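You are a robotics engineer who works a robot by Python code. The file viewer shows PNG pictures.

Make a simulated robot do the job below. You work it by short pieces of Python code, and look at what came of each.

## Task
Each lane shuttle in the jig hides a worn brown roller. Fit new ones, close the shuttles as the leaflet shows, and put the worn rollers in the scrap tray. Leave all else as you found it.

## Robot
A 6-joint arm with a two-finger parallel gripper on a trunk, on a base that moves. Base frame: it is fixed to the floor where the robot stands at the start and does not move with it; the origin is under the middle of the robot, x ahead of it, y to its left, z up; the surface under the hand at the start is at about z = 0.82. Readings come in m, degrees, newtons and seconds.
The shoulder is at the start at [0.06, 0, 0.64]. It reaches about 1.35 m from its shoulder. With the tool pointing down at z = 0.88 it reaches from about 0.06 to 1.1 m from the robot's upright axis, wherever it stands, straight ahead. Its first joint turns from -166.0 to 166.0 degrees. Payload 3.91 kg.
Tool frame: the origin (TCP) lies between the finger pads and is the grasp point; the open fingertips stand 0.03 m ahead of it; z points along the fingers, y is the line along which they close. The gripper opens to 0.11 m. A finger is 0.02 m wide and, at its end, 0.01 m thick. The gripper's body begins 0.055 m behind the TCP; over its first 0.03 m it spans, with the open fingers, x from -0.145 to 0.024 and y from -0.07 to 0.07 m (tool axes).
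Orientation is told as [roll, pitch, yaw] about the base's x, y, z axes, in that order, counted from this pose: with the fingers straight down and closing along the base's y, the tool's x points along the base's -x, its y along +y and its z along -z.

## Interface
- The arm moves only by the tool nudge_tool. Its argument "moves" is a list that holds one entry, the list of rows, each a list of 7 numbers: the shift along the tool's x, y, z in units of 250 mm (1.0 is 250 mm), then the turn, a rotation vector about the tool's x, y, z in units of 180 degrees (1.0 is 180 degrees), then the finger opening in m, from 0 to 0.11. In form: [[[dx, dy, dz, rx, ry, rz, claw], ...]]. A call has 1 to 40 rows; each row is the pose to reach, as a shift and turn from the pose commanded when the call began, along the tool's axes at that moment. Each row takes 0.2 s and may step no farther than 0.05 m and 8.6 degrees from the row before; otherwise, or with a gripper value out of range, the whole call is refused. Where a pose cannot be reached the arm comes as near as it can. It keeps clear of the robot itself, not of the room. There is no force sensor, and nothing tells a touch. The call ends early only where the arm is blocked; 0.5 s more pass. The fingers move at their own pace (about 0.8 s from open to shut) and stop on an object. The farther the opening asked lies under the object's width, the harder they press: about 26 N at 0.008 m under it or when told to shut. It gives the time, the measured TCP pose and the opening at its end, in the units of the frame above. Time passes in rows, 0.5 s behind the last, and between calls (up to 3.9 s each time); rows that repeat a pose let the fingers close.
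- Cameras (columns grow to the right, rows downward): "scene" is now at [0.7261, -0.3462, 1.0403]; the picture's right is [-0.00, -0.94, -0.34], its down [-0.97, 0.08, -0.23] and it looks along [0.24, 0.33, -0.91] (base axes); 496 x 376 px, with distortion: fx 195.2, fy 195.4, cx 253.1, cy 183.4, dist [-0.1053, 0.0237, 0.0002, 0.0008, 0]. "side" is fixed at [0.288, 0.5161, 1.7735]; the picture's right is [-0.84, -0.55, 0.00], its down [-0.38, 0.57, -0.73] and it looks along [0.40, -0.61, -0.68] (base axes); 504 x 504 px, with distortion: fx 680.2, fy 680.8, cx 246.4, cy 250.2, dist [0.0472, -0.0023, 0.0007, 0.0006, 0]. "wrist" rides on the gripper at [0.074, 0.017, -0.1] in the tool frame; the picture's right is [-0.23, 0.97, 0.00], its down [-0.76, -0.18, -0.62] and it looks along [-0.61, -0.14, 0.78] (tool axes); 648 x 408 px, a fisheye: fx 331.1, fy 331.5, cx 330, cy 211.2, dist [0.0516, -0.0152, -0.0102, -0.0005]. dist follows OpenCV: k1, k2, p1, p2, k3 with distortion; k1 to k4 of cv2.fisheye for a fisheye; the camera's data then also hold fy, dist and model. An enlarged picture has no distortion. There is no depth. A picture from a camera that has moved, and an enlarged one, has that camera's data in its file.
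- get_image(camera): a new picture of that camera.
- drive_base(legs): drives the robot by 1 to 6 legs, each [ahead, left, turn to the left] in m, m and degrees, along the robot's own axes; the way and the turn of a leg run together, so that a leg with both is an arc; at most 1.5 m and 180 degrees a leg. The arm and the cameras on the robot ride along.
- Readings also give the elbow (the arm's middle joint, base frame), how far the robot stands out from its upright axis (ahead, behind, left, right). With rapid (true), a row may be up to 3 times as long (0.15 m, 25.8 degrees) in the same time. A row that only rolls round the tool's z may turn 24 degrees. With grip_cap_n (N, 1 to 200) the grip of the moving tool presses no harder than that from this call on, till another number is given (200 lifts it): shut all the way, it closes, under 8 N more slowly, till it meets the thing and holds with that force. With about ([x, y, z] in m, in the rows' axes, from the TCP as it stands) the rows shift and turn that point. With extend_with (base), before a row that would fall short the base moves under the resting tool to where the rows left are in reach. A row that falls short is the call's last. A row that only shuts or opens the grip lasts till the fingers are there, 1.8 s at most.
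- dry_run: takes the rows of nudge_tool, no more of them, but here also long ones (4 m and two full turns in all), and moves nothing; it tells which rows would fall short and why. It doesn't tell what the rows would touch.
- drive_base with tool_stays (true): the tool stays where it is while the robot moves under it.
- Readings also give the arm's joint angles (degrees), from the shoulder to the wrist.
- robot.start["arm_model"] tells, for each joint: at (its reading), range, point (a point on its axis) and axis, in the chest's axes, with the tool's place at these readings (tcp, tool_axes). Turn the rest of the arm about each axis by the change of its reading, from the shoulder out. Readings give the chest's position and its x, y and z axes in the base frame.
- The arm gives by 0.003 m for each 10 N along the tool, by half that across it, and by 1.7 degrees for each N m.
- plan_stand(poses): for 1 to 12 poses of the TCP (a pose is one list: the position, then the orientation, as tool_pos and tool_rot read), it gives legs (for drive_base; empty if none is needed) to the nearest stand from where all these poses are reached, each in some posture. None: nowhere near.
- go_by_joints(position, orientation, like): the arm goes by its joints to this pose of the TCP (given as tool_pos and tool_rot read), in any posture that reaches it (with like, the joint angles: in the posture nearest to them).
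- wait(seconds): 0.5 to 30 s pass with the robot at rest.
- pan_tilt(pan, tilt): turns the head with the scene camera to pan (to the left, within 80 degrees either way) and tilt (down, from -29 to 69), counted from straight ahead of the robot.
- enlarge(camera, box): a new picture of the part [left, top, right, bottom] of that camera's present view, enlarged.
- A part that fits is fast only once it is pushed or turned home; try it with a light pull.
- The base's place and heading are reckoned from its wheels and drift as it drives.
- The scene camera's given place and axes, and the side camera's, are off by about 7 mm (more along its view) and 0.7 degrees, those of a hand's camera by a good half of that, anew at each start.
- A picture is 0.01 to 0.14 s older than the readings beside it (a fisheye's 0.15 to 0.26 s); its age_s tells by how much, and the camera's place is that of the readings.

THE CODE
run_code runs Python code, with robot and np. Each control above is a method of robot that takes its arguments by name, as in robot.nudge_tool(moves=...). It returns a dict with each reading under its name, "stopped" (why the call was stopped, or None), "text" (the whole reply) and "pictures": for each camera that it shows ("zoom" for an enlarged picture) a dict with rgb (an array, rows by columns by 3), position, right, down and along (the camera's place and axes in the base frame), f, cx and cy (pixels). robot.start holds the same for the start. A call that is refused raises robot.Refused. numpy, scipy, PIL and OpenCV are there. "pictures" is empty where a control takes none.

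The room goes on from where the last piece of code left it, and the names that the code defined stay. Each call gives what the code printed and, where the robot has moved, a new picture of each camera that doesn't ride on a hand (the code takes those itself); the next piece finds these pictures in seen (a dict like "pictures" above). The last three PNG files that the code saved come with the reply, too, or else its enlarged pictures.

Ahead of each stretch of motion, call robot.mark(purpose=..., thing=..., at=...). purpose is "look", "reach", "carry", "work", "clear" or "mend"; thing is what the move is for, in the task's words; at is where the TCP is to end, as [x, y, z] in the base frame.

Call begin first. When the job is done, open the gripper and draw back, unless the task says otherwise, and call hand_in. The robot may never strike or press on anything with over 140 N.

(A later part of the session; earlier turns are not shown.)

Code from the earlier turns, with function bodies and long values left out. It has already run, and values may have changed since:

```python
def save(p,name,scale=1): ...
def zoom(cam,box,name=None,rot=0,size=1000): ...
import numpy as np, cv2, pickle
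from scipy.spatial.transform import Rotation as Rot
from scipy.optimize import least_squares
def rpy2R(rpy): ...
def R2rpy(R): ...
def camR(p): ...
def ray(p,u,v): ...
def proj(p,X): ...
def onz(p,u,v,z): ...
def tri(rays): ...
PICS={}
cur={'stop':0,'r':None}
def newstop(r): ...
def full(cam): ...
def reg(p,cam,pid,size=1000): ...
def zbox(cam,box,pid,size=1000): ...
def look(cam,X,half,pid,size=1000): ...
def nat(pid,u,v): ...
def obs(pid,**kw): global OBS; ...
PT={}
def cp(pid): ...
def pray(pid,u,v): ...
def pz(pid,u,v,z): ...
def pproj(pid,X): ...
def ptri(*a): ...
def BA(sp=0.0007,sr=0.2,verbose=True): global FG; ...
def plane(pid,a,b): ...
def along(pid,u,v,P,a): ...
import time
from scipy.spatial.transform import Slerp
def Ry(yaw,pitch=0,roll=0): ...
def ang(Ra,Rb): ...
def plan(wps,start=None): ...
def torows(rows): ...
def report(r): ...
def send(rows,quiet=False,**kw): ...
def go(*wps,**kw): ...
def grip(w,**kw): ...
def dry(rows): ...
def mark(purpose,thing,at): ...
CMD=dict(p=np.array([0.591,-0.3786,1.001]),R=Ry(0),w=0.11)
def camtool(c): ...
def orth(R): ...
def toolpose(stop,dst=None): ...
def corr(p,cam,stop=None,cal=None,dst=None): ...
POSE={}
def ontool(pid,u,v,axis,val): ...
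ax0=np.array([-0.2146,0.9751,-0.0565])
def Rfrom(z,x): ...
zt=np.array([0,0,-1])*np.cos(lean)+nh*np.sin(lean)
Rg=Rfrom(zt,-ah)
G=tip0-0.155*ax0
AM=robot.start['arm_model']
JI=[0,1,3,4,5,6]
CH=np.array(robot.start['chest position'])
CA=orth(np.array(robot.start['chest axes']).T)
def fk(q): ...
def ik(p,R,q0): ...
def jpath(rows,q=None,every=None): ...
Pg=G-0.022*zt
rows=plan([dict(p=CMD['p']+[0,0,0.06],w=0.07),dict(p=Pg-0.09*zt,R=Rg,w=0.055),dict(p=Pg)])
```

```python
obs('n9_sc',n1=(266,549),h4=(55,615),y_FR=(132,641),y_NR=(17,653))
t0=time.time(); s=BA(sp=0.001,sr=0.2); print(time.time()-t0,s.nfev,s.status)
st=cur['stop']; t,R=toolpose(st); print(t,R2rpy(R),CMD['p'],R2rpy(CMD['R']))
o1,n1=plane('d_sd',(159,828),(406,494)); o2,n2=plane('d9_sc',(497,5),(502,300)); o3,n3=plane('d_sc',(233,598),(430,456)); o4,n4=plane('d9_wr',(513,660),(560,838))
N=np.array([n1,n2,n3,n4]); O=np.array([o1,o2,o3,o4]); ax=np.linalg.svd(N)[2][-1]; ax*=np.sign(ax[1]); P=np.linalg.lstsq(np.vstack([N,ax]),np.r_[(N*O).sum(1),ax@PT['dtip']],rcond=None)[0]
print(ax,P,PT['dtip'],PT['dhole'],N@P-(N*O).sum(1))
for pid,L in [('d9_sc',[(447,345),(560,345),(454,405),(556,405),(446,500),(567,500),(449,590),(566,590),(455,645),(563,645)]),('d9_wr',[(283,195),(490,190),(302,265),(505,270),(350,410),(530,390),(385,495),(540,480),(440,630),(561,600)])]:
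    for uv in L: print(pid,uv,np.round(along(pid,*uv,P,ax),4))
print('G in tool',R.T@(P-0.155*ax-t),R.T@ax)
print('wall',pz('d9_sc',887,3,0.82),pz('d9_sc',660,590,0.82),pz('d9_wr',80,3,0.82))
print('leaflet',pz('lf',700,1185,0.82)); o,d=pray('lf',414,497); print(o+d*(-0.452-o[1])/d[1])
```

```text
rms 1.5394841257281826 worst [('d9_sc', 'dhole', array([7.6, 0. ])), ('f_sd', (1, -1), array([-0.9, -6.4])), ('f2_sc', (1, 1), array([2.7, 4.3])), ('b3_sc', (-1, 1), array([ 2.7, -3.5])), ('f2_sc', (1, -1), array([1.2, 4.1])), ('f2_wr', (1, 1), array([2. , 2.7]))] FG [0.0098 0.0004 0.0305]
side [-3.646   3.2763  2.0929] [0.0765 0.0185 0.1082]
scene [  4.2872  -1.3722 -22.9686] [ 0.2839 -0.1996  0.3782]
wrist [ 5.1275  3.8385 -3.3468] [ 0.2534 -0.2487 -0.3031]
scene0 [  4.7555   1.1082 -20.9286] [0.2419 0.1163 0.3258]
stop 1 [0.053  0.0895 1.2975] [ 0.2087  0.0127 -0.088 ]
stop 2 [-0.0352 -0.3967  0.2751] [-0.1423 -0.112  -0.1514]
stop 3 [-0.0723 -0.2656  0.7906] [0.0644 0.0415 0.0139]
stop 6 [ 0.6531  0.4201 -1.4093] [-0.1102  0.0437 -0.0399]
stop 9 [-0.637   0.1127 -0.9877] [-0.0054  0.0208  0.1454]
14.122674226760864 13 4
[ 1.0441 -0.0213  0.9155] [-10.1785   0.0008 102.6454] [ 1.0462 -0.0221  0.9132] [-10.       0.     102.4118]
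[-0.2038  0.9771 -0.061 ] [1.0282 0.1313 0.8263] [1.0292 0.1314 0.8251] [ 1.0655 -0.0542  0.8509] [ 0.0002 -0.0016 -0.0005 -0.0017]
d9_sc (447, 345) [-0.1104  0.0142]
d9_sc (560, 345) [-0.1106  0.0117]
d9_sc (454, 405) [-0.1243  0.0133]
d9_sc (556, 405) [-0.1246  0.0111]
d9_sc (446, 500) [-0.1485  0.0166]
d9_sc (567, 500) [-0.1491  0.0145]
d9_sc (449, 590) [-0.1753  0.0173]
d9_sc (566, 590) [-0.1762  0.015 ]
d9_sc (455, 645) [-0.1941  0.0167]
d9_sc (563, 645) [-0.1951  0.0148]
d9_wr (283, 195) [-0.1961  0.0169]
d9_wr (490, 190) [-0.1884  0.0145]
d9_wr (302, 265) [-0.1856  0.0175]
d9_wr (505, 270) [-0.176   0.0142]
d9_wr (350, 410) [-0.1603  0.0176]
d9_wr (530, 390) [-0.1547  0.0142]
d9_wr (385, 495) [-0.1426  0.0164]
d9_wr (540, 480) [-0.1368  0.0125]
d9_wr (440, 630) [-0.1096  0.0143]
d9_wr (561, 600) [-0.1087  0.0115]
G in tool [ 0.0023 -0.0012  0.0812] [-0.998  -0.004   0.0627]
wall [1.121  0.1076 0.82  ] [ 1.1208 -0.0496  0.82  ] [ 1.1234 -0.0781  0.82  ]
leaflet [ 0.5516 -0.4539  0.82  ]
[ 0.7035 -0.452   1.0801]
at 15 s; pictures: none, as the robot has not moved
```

```python
Pg2=CMD['p']+CMD['R']@np.array([0.001,0,0.0575])
def parkframe(dirdeg):
    d=np.array([np.cos(np.radians(dirdeg)),np.sin(np.radians(dirdeg)),0]); return d
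for dirdeg,xy in [(-82,(0.57,0.152)),(-75,(0.57,0.158)),(-82,(0.60,0.152))]:
    d=parkframe(dirdeg); Pk=np.array([*xy,0.8585]); Rk=Ry(dirdeg)
    Rc=Rfrom(d+[0,0,-0.06],[0,0,-1]); Pc=np.array([*xy,0.836])-0.007*d
    rows=plan([dict(p=Pg2),dict(p=Pg2-0.06*zt),dict(p=Pk+[0,0,0.05],R=Ry(11),t=0) if False else dict(p=(Pg2+Pk)/2+[0,0,0.07],R=Ry(11)),dict(p=Pk+[0,0,0.05],R=Rk),dict(p=Pk),dict(p=Pc,R=Rc)])
    Q=jpath(rows,every=8)
```

```text
0 [ 1.0474 -0.022   0.9061] [   2.   38.    0.   53.    2.   79. -104.] elbow [ 0.4647 -0.0127  1.0771] wrist [ 1.0127 -0.0297  1.108 ] 0.0
8 [0.9536 0.012  0.9204] [ -1.  28.   0.  68.  -1.  77. -65.] elbow [0.3818 0.0052 1.1416] wrist [0.9306 0.0143 1.1241] 0.0
16 [0.8031 0.0691 0.9267] [-5. 15.  0. 87. -0. 78. -2.] elbow [0.2607 0.0186 1.2011] wrist [0.8031 0.0691 1.1317] 0.0
24 [0.6474 0.1245 0.9146] [-12.   2.   0. 105.  -0.  73.  64.] elbow [0.1218 0.013  1.2329] wrist [0.6474 0.1245 1.1196] 0.0
32 [0.5698 0.1536 0.8534] [-24.  -1.   0. 116. -20.  72. 113.] elbow [0.0891 0.0128 1.2354] wrist [0.5602 0.2222 1.0463] 0.0
40 [0.5691 0.1584 0.8379] [-37.  12.   0. 121. -62. 103. 139.] elbow [0.1932 0.0991 1.2126] wrist [0.5411 0.3579 0.8757] 0.0
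42 [0.569  0.1589 0.836 ] [-37.  14.   0. 122. -66. 107. 140.] elbow [0.2082 0.1114 1.2066] wrist [0.5406 0.3616 0.8482] 0.0
rows 43 min [ -37.   -4.    0.   53.  -66.   68. -105.] max [  2.  39.   0. 122.   3. 107. 140.] maxstep [2.8 2.1 0.  3.4 7.7 4.5 8.8]
0 [ 1.0474 -0.022   0.9061] [   2.   38.    0.   53.    2.   79. -104.] elbow [ 0.4647 -0.0127  1.0771] wrist [ 1.0127 -0.0297  1.108 ] 0.0
8 [0.9536 0.0132 0.9204] [ -1.  28.   0.  68.  -1.  77. -65.] elbow [0.3819 0.0057 1.1416] wrist [0.9306 0.0155 1.1241] 0.0
16 [0.8012 0.0729 0.9266] [-6. 15.  0. 87. -0. 78. -1.] elbow [0.2592 0.0195 1.2016] wrist [0.8012 0.0729 1.1316] 0.0
24 [0.6332 0.1347 0.9134] [-13.   1.   0. 106.  -0.  73.  66.] elbow [0.1107 0.0118 1.234 ] wrist [0.6332 0.1348 1.1185] 0.0
32 [0.5694 0.1601 0.8514] [-27.  -1.   0. 117. -28.  72. 113.] elbow [0.0916 0.0163 1.2352] wrist [0.5451 0.2511 1.0335] 0.0
40 [0.5682 0.1647 0.8364] [-38.  12.   0. 124. -69. 103. 139.] elbow [0.1902 0.1034 1.2125] wrist [0.5154 0.362  0.8535] 0.0
41 [0.5682 0.1648 0.836 ] [-39.  12.   0. 124. -70. 103. 139.] elbow [0.1931 0.1059 1.2114] wrist [0.5153 0.3624 0.8482] 0.0
rows 42 min [ -39.   -4.    0.   53.  -70.   67. -105.] max [  2.  39.   0. 124.   3. 103. 139.] maxstep [2.8 2.2 0.  3.6 7.8 4.6 8.9]
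0 [ 1.0474 -0.022   0.9061] [   2.   38.    0.   53.    2.   79. -104.] elbow [ 0.4647 -0.0127  1.0771] wrist [ 1.0127 -0.0297  1.108 ] 0.0
8 [0.9595 0.012  0.9204] [ -1.  29.   0.  67.  -1.  77. -65.] elbow [0.3877 0.0053 1.1378] wrist [0.9366 0.0143 1.1241] 0.0
16 [0.8187 0.0691 0.9267] [-5. 17.  0. 85. -0. 78. -2.] elbow [0.2755 0.0196 1.1955] wrist [0.8187 0.0691 1.1317] 0.0
24 [0.6726 0.1245 0.9146] [-12.   4.   0. 102.  -0.  74.  64.] elbow [0.1455 0.0173 1.2298] wrist [0.6727 0.1245 1.1196] 0.0
32 [0.5998 0.1536 0.8534] [-23.   1.   0. 114. -20.  72. 112.] elbow [0.1141 0.0226 1.2334] wrist [0.5902 0.2222 1.0463] 0.0
40 [0.5991 0.1584 0.8379] [-35.  14.   0. 118. -64. 102. 137.] elbow [0.2121 0.1065 1.2065] wrist [0.5711 0.3579 0.8757] 0.0
42 [0.599  0.1589 0.836 ] [-35.  16.   0. 119. -68. 106. 139.] elbow [0.2266 0.1179 1.2001] wrist [0.5706 0.3616 0.8482] 0.0
rows 43 min [ -35.   -2.    0.   53.  -68.   68. -105.] max [  2.  39.   0. 119.   3. 106. 139.] maxstep [2.7 2.  0.  3.2 7.7 4.5 8.7]
at 15 s; pictures: none, as the robot has not moved
```

```python
mark('reach','screwdriver',Pg2)
r=go(dict(p=Pg2-0.012*zt,w=0.046,v=0.1),dict(p=Pg2,v=0.05))
r=grip(0.0)
POSE['drv_home']=(CMD['p'].copy(),CMD['R'].copy())
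assert 0.026<r['width']<0.036
look('scene',G+0.03*ax0,0.06,'g_sc')
Pk=np.array([0.59,0.152,0.8585]); Rk=Ry(-82); dk=parkframe(-82)
mark('carry','screwdriver to the bench edge, to take it lengthwise',Pk)
r=go(dict(p=Pg2-0.06*zt,v=0.12),dict(p=(Pg2+Pk)/2+[0,0,0.07],R=Ry(11)),dict(p=Pk+[0,0,0.035],R=Rk),dict(p=Pk+[0,0,0.02],v=0.08))
look('wrist',Pk+[0,0.02,-0.02],0.07,'p_wr')
look('side',Pk+[0,-0.04,0.0],0.14,'p_sd')
```

```text
t 16.7 pos [1.0534, -0.0213, 0.8594] rot [-10.1, 0.0, 102.5] w 0.0463 J [1.7, 38.3, 0.0, 57.4, 2.6, 74.2, -104.7] | err mm [-2.7 -0.4  2.8] deg [ 0.02 -0.1   0.09] stopped None
t 17.9 pos [1.0543, -0.0201, 0.8587] rot [-10.0, 0.0, 102.5] w 0.0318 J [1.7, 38.5, 0.0, 57.1, 2.5, 74.5, -104.6] | err mm [-1.8  0.8  2.1] deg [-0.    0.    0.09] stopped None
t 24.5 pos [0.5874, 0.1525, 0.881] rot [0.0, 0.0, -81.8] w 0.0315 J [-16.2, -2.7, 0.0, 113.1, -0.1, 69.5, 98.1] | err mm [-2.6  0.5  2.5] deg [0.  0.  0.2] stopped None
at 24 s; pictures: scene, side, g_sc.png, p_wr.png, p_sd.png
```

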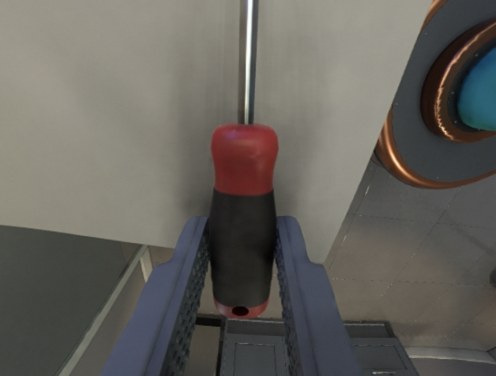

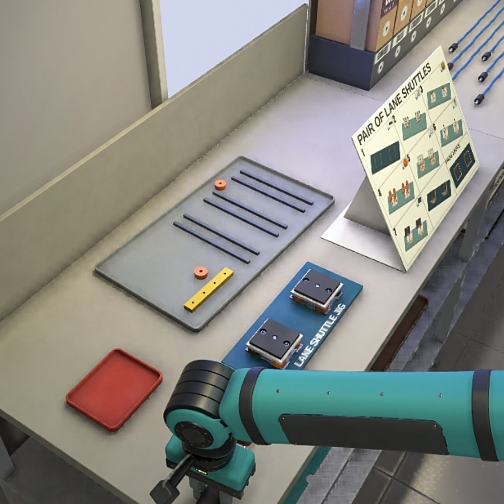

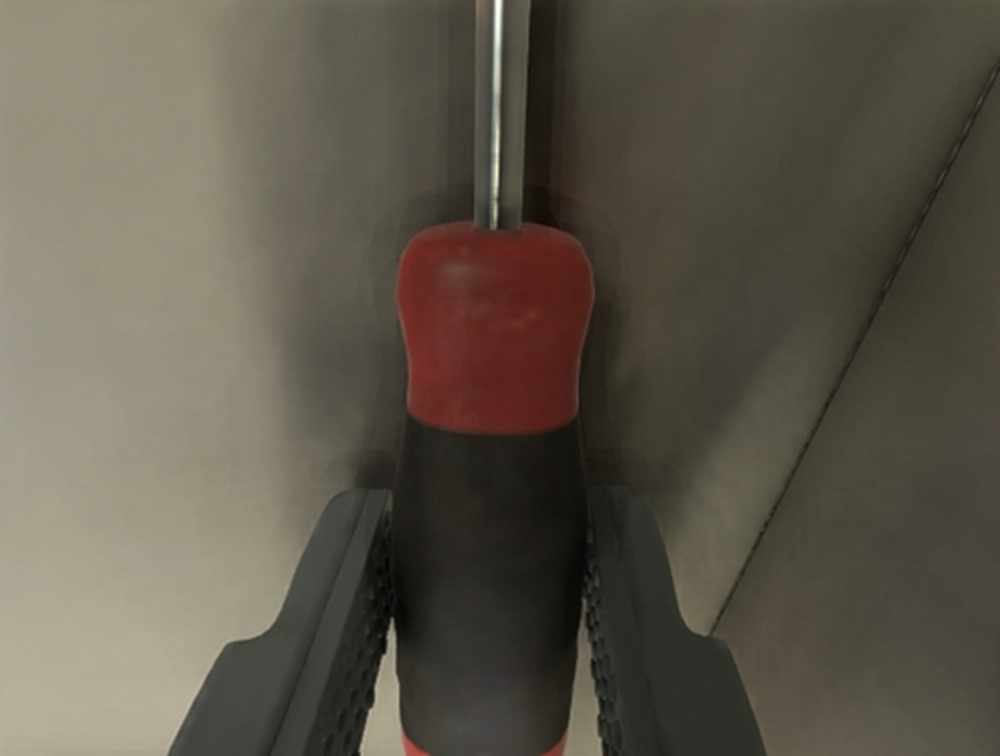

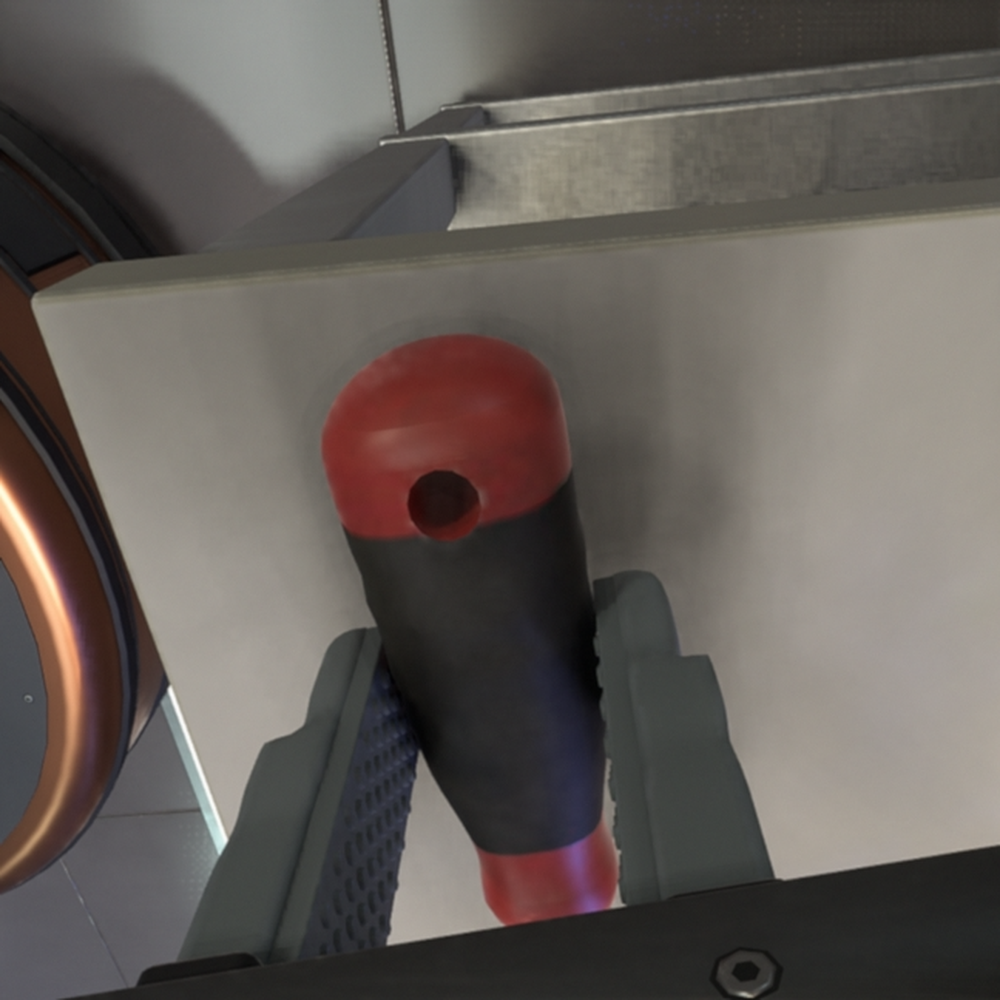

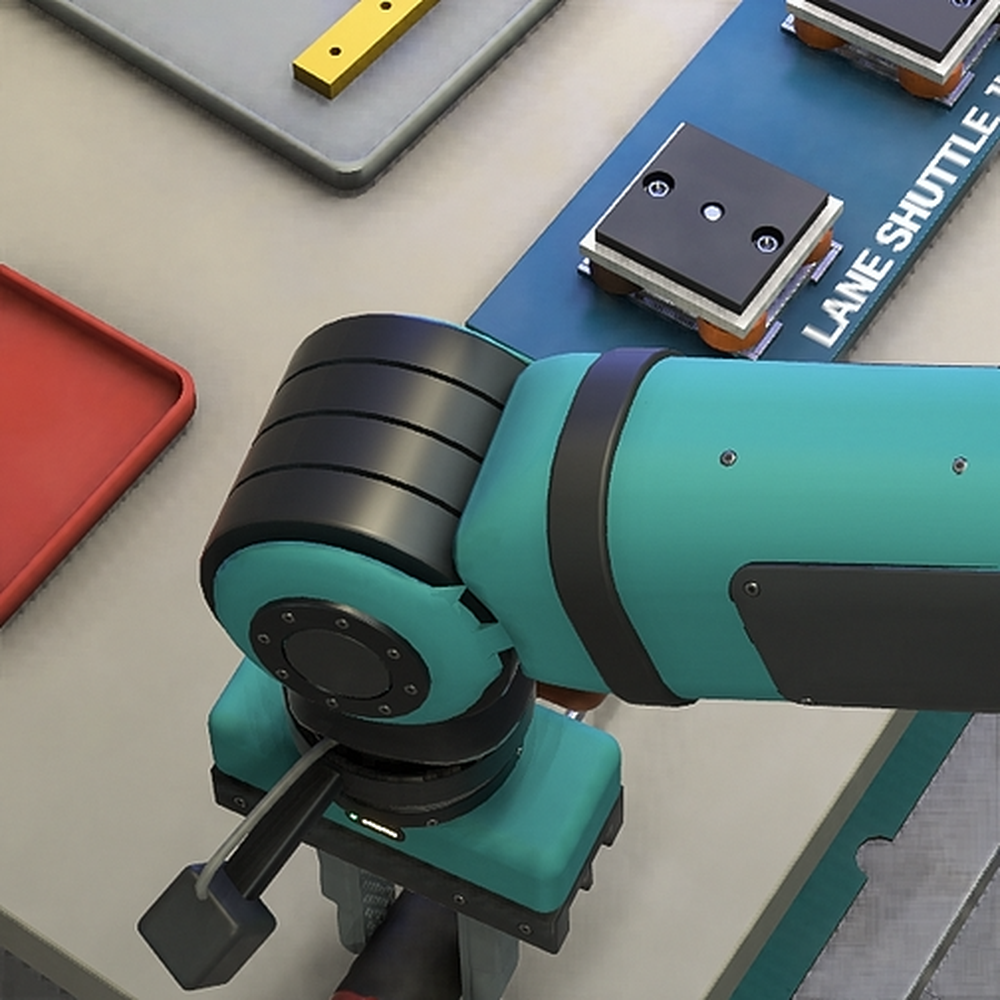

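```python
st=cur['stop']; print(st)
zbox('scene',[130,0,370,376],'p_sc')
for uv in [(36,303),(995,214),(222,850)]: print(pz('p_wr',*uv,0.82))
def traY(pid,u,v):
    t,R=toolpose(PICS[pid]['stop']); o,d=pray(pid,u,v); return R.T@(o-t),R.T@d
r=robot.get_image(camera='wrist'); save(r['pictures']['wrist'],'w0.png',1.5)
```

```text
12
[0.5179 0.2042 0.82  ]
[0.6652 0.2038 0.82  ]
[0.5144 0.0905 0.82  ]
at 24 s; pictures: p_sc.png, w0.png
```

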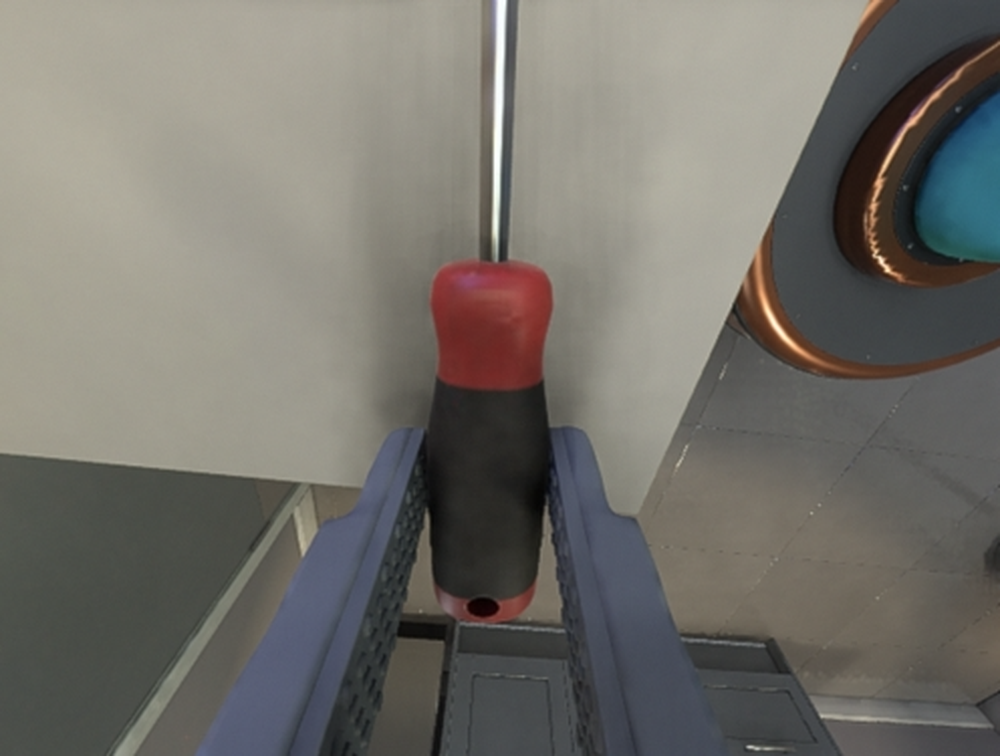

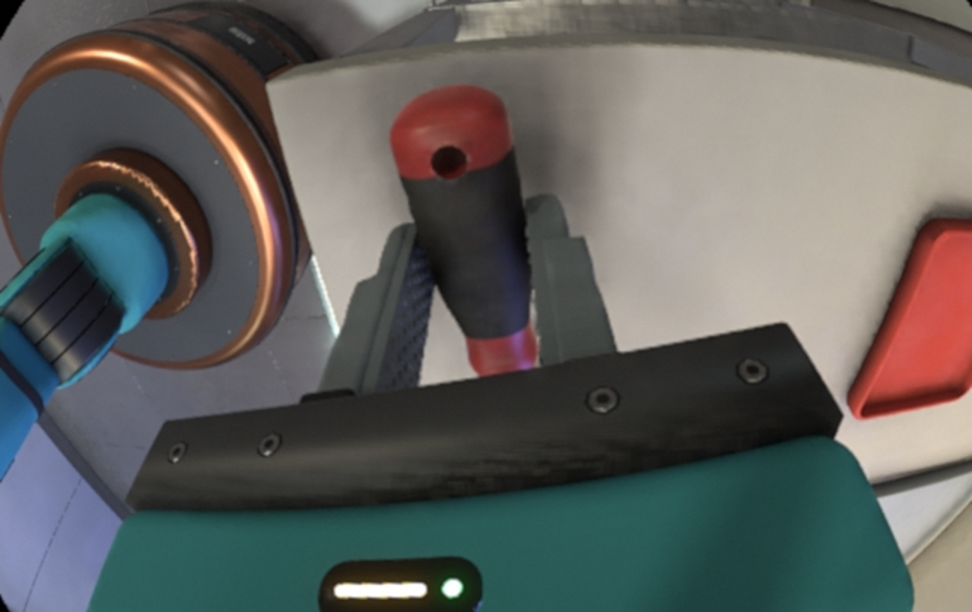

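```python
print('corner',ptri(('p_wr',35,301),('p_sc',640,516)))
print('edge',pz('p_sc',0,453,0.82),pz('p_sc',360,487,0.82), pz('p_sd',0,908,0.82),pz('p_sd',150,997,0.82))
h,e=tri([traY('p_wr',444,505),traY('p_sc',484,606)]); print('hole tool',h,e)
b,e=tri([traY('p_wr',545,853),traY('p_sc',492,390)]); print('band top tool',b,e)
t9,R9=toolpose(9); print('at pregrasp hole',R9.T@(PT['dhole']-t9)-[0.001,0,0.0575],'band',tri([traY('d9_wr',488,571),traY('d9_sc',505,423)])[0]-[0.001,0,0.0575])
```

```text
corner (array([0.5174, 0.2043, 0.8189]), [5.6241796001691996e-05, 5.624179600173658e-05])
edge [0.7753 0.2019 0.82  ] [0.6383 0.2017 0.82  ] [0.7235 0.2039 0.82  ] [0.664  0.2008 0.82  ]
hole tool [0.0331 0.0024 0.0099] [0.0006654982287186597, 0.0006654982287186525]
band top tool [-0.0311 -0.0003  0.0173] [0.0003107894028540312, 0.00031078940285403296]
at pregrasp hole [ 0.0358 -0.0021  0.0085] band [-0.028  -0.0009  0.015 ]
at 24 s; pictures: none, as the robot has not moved
```

```python
Pk=np.array([0.59,0.163,0.859])
mark('carry','screwdriver to the bench edge, to take it lengthwise',Pk)
r=go(dict(p=Pk+[0,0,0.008],v=0.06),dict(p=Pk,v=0.02))
r=grip(0.044)
look('wrist',Pk+[0,0.02,-0.02],0.07,'p_wr')
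zbox('scene',[130,0,370,376],'p_sc')
```

```text
t 25.9 pos [0.5869, 0.165, 0.8614] rot [0.0, 0.0, -81.8] w 0.0315 J [-17.4, -1.8, 0.0, 114.2, -0.1, 67.5, 99.2] | err mm [-3.1  2.   2.4] deg [0.  0.  0.2] stopped None
t 26.5 pos [0.5882, 0.1639, 0.8607] rot [-0.1, -0.1, -81.8] w 0.0437 J [-17.3, -1.8, 0.0, 114.3, -0.1, 67.5, 99.1] | err mm [-1.8  0.9  1.7] deg [-0.11  0.08  0.2 ] stopped None
at 27 s; pictures: scene, side, p_wr.png, p_sc.png
```

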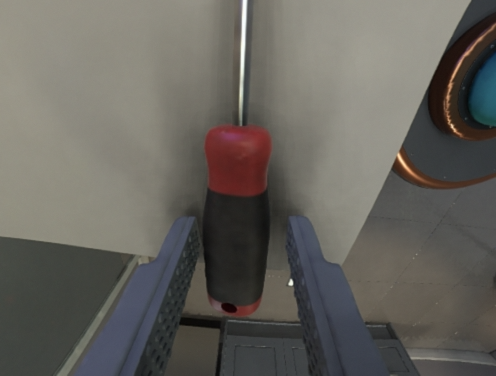

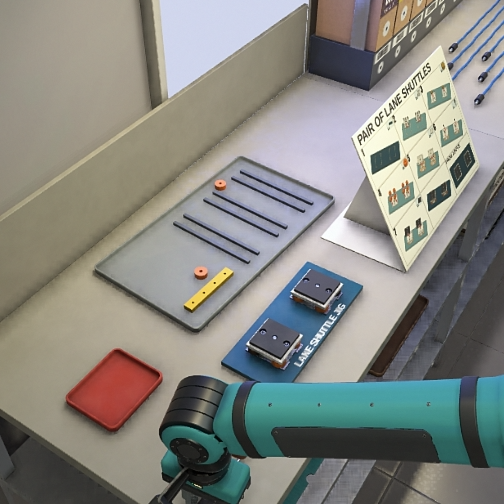

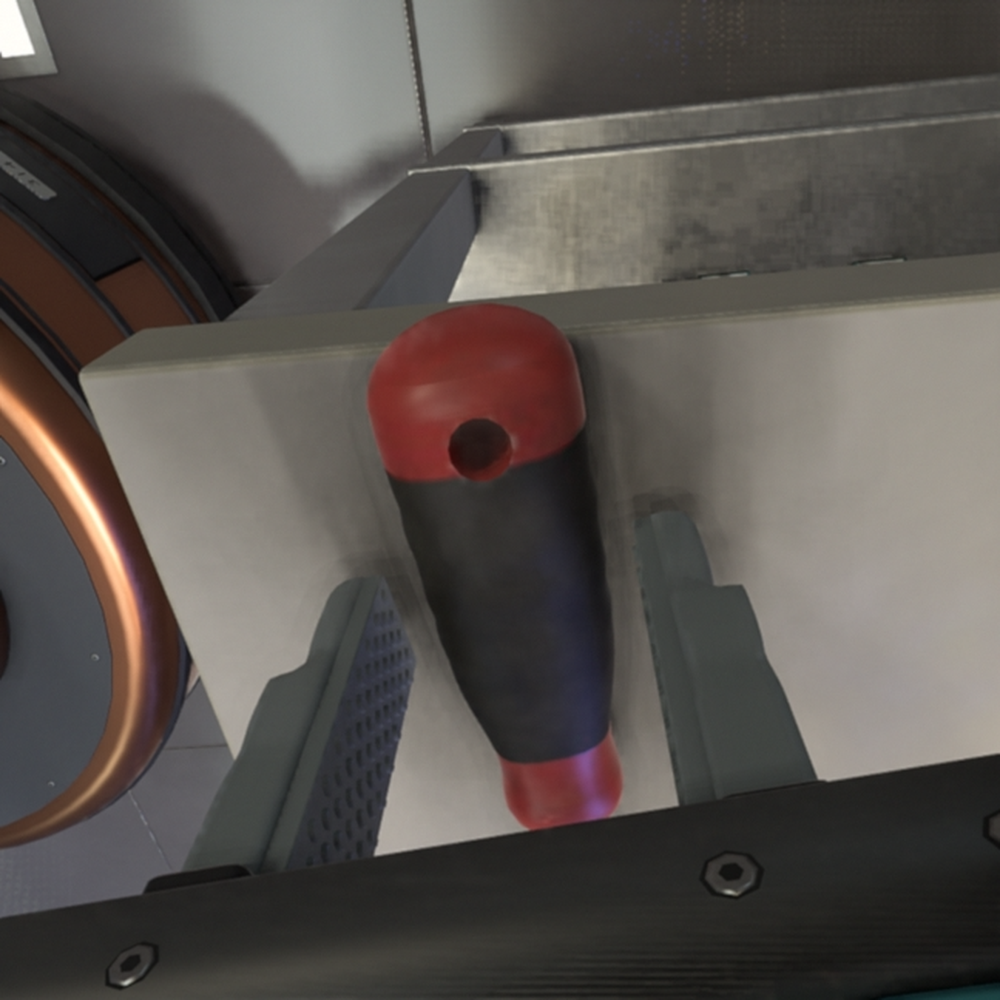

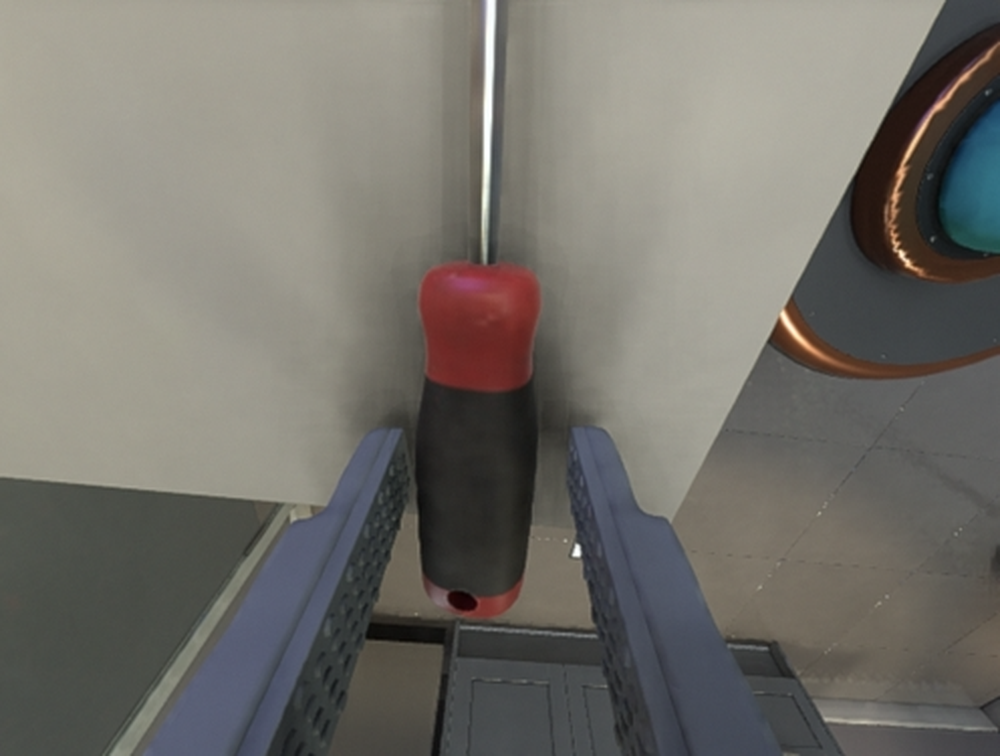

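```python
cur['full']={}
look('wrist',Pk+[0,0.02,-0.02],0.07,'p_wr2')
zbox('scene',[130,0,370,376],'p_sc2')
h,e=tri([traY('p_wr',480,449),traY('p_sc',462,600)]); print('hole tool',h,e)
b,e=tri([traY('p_wr',563,761),traY('p_sc',480,392)]); print('band top tool',b,e)
for uv in [(489,3),(485,260),(478,480),(474,585)]:
    o,d=traY('p_sc',*uv); print([o+d*(z-o[2])/d[2] for z in (0.027,0.033)])
```

```text
hole tool [0.0336 0.0066 0.0114] [0.0026938424131211993, 0.0026938424131212058]
band top tool [-0.0303  0.0019  0.0179] [3.484117848955894e-05, 3.484117848955298e-05]
[array([-0.0924, -0.0015,  0.027 ]), array([-0.0945, -0.0013,  0.033 ])]
[array([-0.0553,  0.0004,  0.027 ]), array([-0.0542,  0.0008,  0.033 ])]
[array([0.0037, 0.0045, 0.027 ]), array([0.0098, 0.0052, 0.033 ])]
[array([0.0521, 0.0081, 0.027 ]), array([0.0622, 0.0091, 0.033 ])]
at 27 s; pictures: p_wr2.png, p_sc2.png
```

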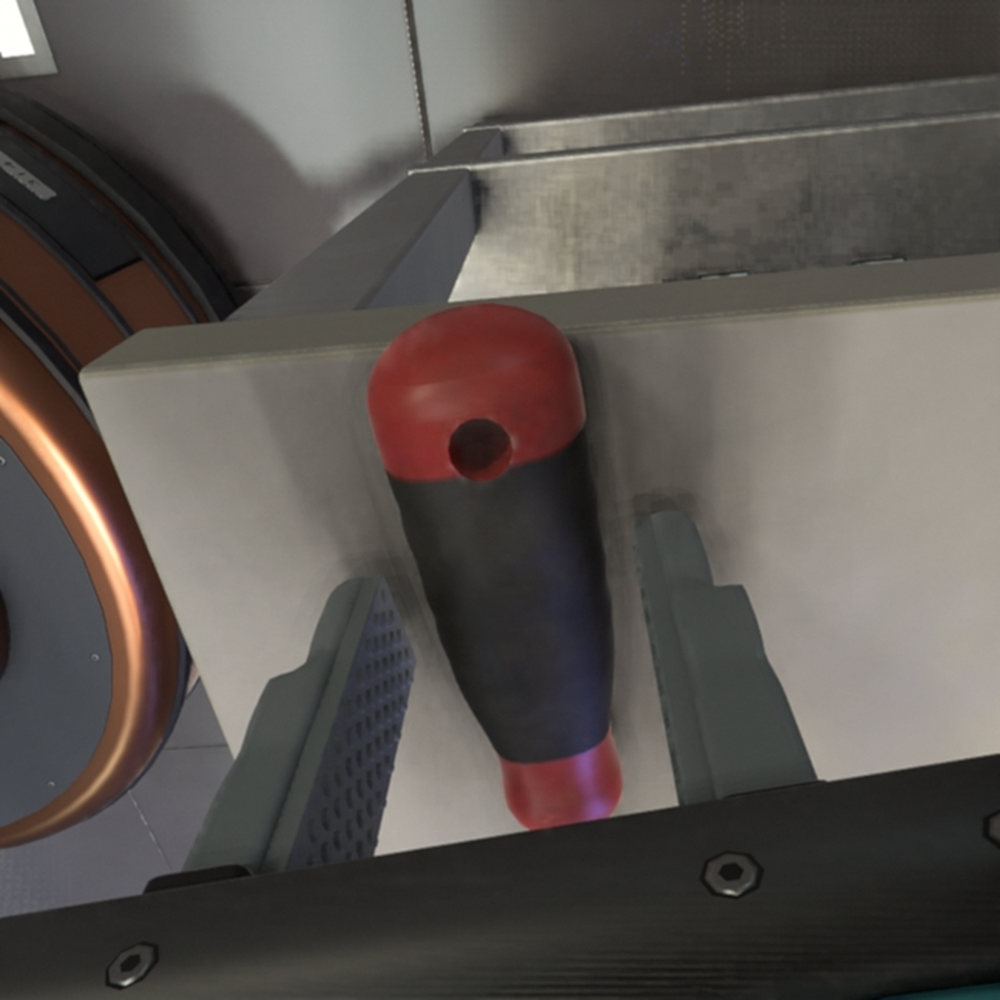

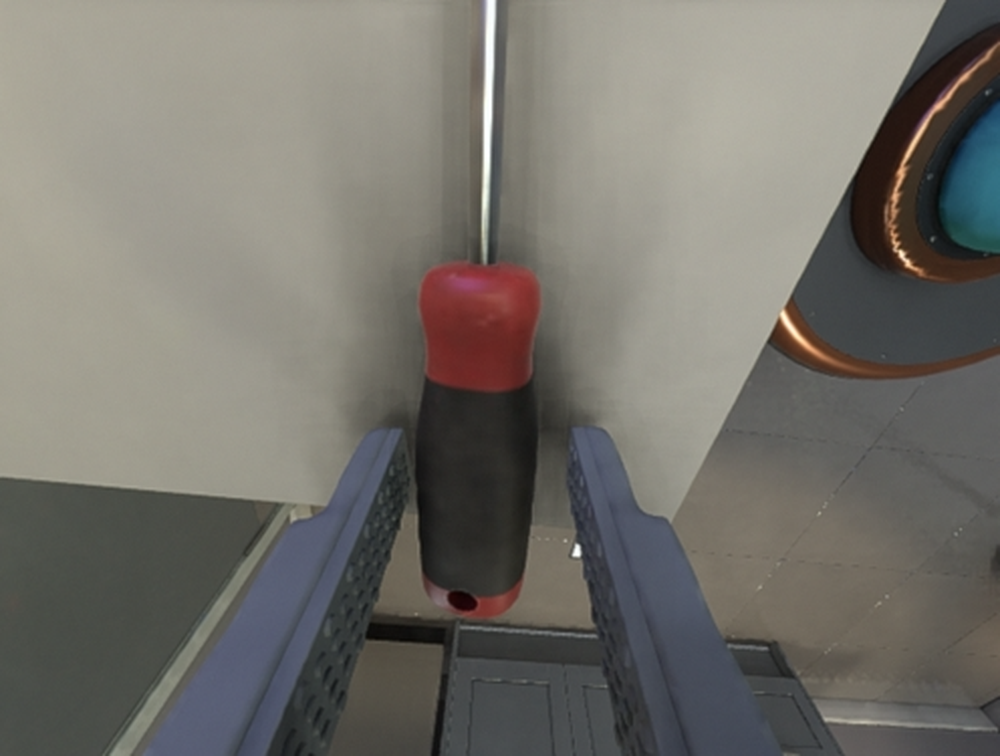

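```python
r=robot.wait(seconds=1.0); newstop(r); report(r)
look('wrist',Pk+[0,0.02,-0.02],0.07,'p_wr2')
zbox('scene',[130,0,370,376],'p_sc2')
```

```text
t 27.5 pos [0.5882, 0.1639, 0.8607] rot [-0.1, -0.1, -81.8] w 0.0437 J [-17.3, -1.8, 0.0, 114.3, -0.1, 67.5, 99.1] | err mm [-1.8  0.9  1.7] deg [-0.11  0.08  0.2 ] stopped None
at 28 s; pictures: scene, side, p_wr2.png, p_sc2.png
```

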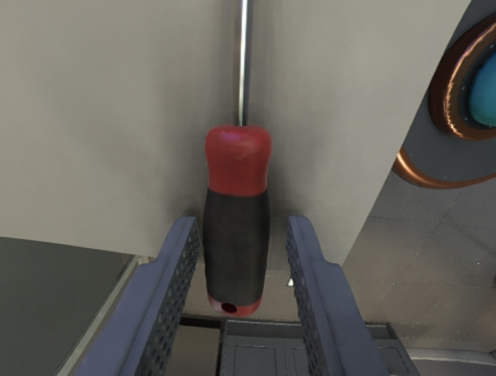

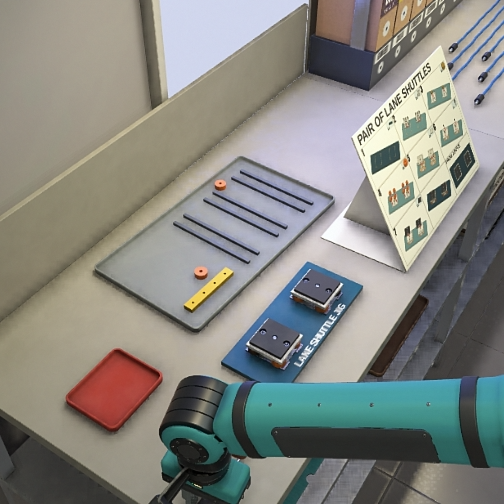

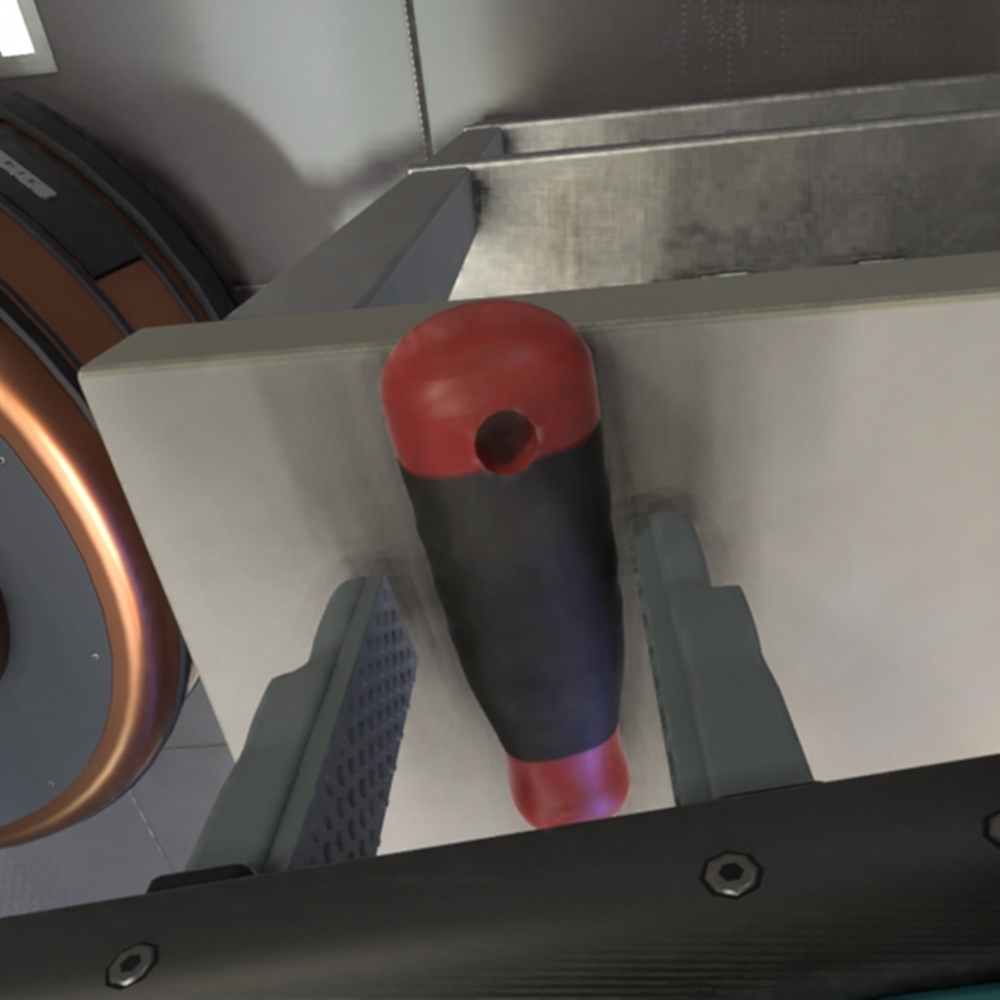

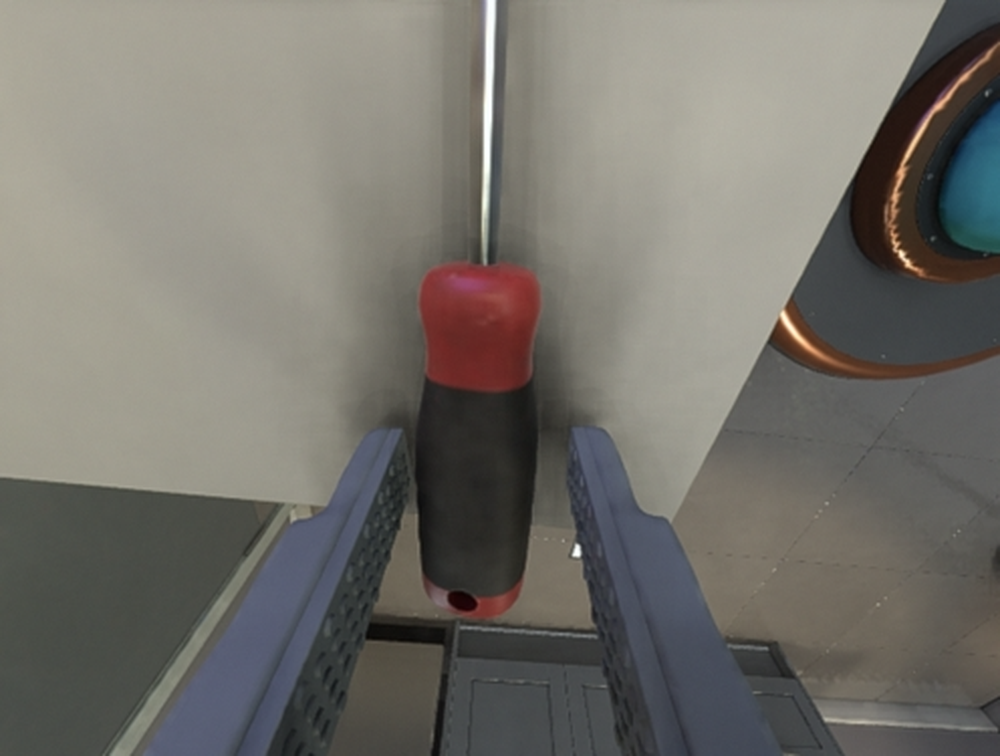

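```python
h,e=tri([traY('p_wr2',506,442),traY('p_sc2',462,600)]); print('hole tool',h,e)
print('corner',tri([traY('p_wr2',81,376),traY('p_sc2',668,536)]))
PROF=np.array([[0.104,0.0115],[0.110,0.0129],[0.1245,0.0122],[0.129,0.0124],[0.14,0.0145],[0.149,0.0155],[0.158,0.0159],[0.176,0.0161],[0.186,0.0159],[0.195,0.0157],[0.2,0.0145]])
def lined(o,d,P,a):
    s=np.linalg.lstsq(np.stack([a,-d],1),o-P,rcond=None)[0]; v=o+d*s[1]-P-a*s[0]; return s[0],np.linalg.norm(v),v
sil=[('p_wr2',uv) for uv in[(383,385),(597,390),(398,462),(603,440),(428,565),(617,560),(458,660),(622,660),(510,790),(629,770)]]+[('p_sc2',uv) for uv in[(420,300),(540,300),(427,365),(532,365),(416,460),(537,460),(421,560),(526,560)]]
def fitres(x):
    P=np.array([0,x[0],x[1]]); a=np.array([1,x[2],x[3]]); a/=np.linalg.norm(a); r=[]
    for pid,uv in sil:
        s,dd,_=lined(*traY(pid,*uv),P,a); r.append(dd-np.interp(s+0.1555,*PROF.T))
    for uv in [(489,3),(485,260)]:
        o,d=traY('p_sc2',*uv); n=np.cross(a,d); r.append(3*(o-P)@n/np.linalg.norm(n))
    r.append(lined(h,np.cross(a,[0,1,0.17]),P,a)[1]*0)
    return np.array(r)*1000
s=least_squares(fitres,[0.004,0.028,0.07,-0.06]); print(s.x,np.round(s.fun,1))
```

```text
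hole tool [0.0339 0.0084 0.0119] [0.0008343281895991843, 0.000834328189599181]
corner (array([ 0.0506, -0.0647,  0.0441]), [8.691221081281389e-05, 8.691221081283424e-05])
[ 0.0037  0.0241  0.0571 -0.0401] [ 0.1 -0.3  0.2 -0.5  0.1 -0.8  0.3 -1.1  0.5 -0.8  0.3 -0.6 -0.3 -1.2  0.6 -0.8  0.6 -1.5 -0.3  0.5  0. ]
at 28 s; pictures: none, as the robot has not moved
```

```python
p0,Rc0=CMD['p'].copy(),CMD['R'].copy()
a_t=np.array([-1,-0.058,0.06]); a_t/=np.linalg.norm(a_t)
Pc=p0+Rc0@np.array([0.006,0.0043,0.0279]); Rc=Rfrom(Rc0@a_t,[0,0,-1])
def swing(Pv,Rv,Pc,Rc,w,rev=False):
    sl=Slerp([0,1],Rot.from_matrix([Rv,Rc])); wp=[]
    for f,hz in [(0.15,0.96),(0.35,0.92),(0.55,0.72),(0.7,0.52),(0.85,0.28),(1.0,0.0)]:
        p=Pv+(Pc-Pv)*min(1,f*2.5); p[2]=Pc[2]+(Pv[2]-Pc[2])*hz
        wp.append(dict(p=p,R=sl(f).as_matrix(),w=w,wv=32))
    if rev: wp=wp[::-1][1:]+[dict(p=Pv,R=Rv,w=w,wv=32)]
    return wp
rows=plan(swing(p0,Rc0,Pc,Rc,0.05))
ztab=p0[2]-0.044
for p,R,w in rows:
    c=[p+R@np.array([sx*0.01,sy*0.03,0.0305]) for sx in(-1,1) for sy in(-1,1)]
    b=[p+R@np.array([0.024,sy*0.057,-0.055]) for sy in(-1,1)]
    print(np.round([min(x[2] for x in c)-ztab,min(x[2] for x in b)-ztab,min(x[1] for x in b)-0.203],4))
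Q=jpath(rows); 
res_=robot.dry_run(moves=[torows(rows)]); print(res_['text'])
if 'every row is in reach' in res_['text']:
    mark('reach','screwdriver, lengthwise grip',Pc)
    r=send(rows)
    zbox('scene',[130,0,370,376],'c_sc'); zbox('wrist',[200,0,460,260],'c_wr')
```

```text
[ 0.0132  0.0984 -0.0228]
[ 0.012   0.0955 -0.0172]
[ 0.0109  0.0912 -0.0103]
[ 0.0102  0.0868 -0.004 ]
[0.01   0.0816 0.002 ]
[0.0097 0.0756 0.0074]
[0.0089 0.0686 0.0114]
[0.0082 0.0606 0.0149]
[0.0076 0.0521 0.0176]
[0.007  0.0435 0.0194]
[0.0064 0.0341 0.0205]
[0.0059 0.0244 0.021 ]
[0.0054 0.015  0.0207]
[0.0048 0.0049 0.0197]
[ 0.0044 -0.0028  0.0184]
[ 0.0043 -0.0046  0.018 ]
rows 16 min [-36.  -1.   0. 113. -65.  67. 100.] max [-18.  17.   0. 118.  -1. 109. 140.] maxstep [2.3 1.8 0.  0.8 6.3 3.8 4.8]
every row is in reach
t 32.0 pos [0.592, 0.1702, 0.8326] rot [-3.0, -86.5, -82.3] w 0.0492 J [-36.0, 16.1, 0.0, 118.1, -64.5, 109.2, 139.6] | err mm [-1.4  0.7  1.5] deg [0.05 0.19 0.02] stopped None
at 32 s; pictures: scene, side, c_sc.png, c_wr.png
```

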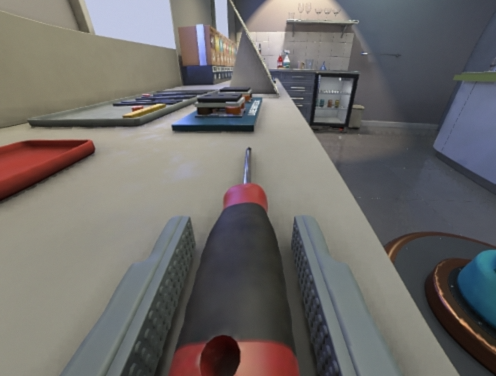

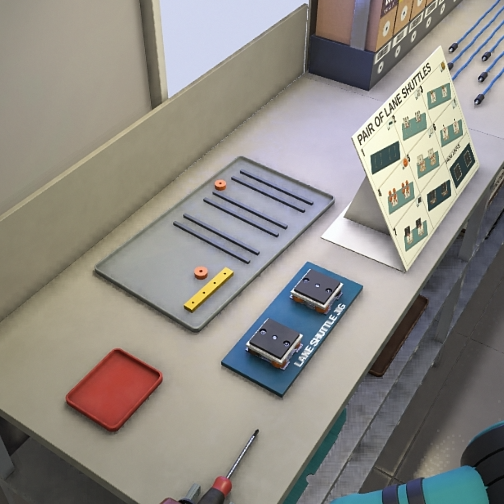

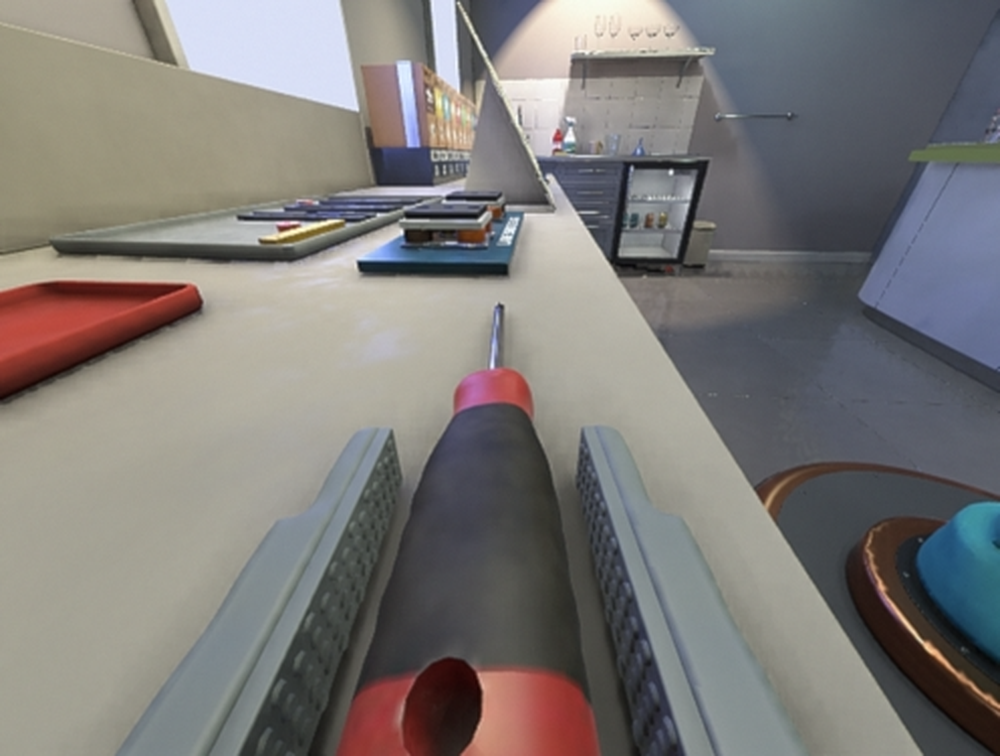

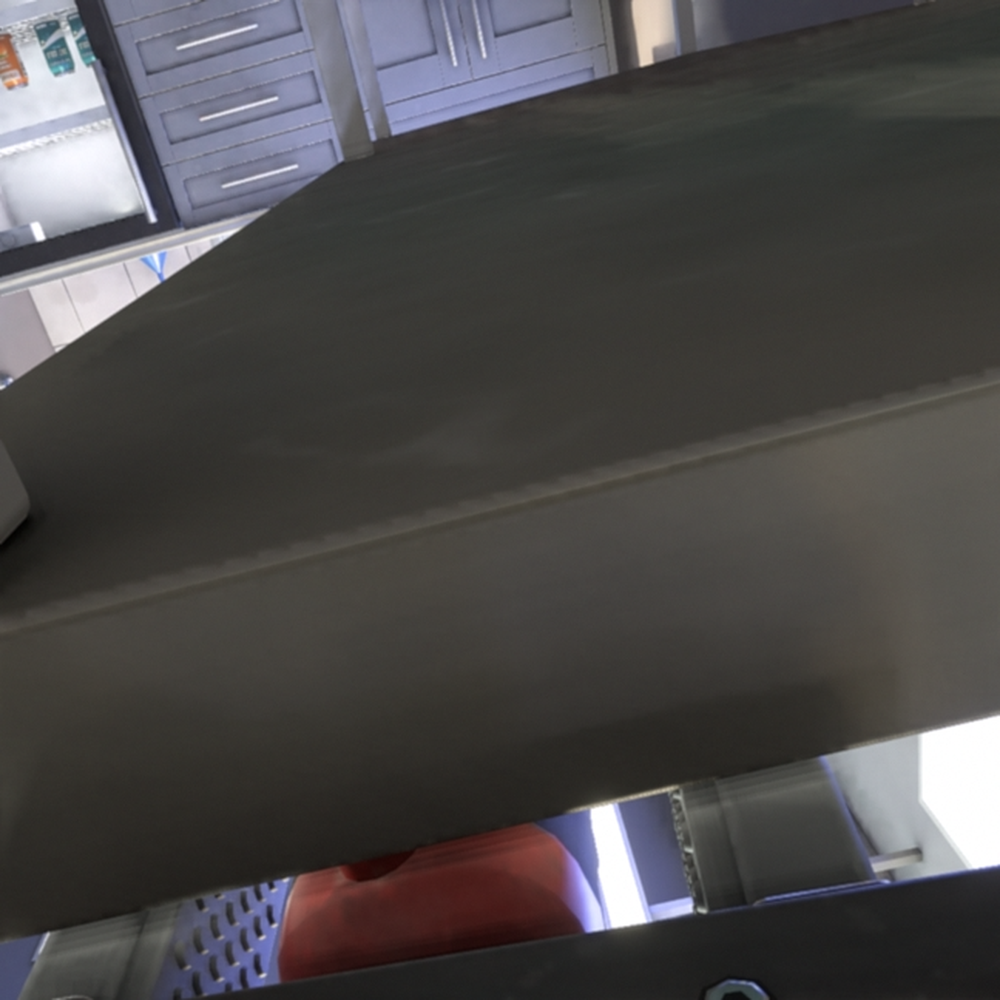

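```python
t,R=toolpose(cur['stop'])
T=t+R@np.array([0,0,0.162])
look('scene',t+R@np.array([0,0,0.11]),0.04,'c_sc2'); look('side',t+R@np.array([0,0,0.10]),0.09,'c_sd')
for z in [0.0,0.06,0.1,0.162]: print(z,pproj('c_sc2',t+R@np.array([0,0,z])),pproj('c_sd',t+R@np.array([0,0,z])))
```

```text
0.0 [ 453.3307 1507.5027] [ 237.8072 1034.6373]
0.06 [490.0491 674.2276] [400.4639 779.2038]
0.1 [500.9399 427.0749] [501.7928 620.0786]
0.162 [510.7101 205.3548] [648.7602 389.2833]
at 32 s; pictures: c_sc2.png, c_sd.png
```

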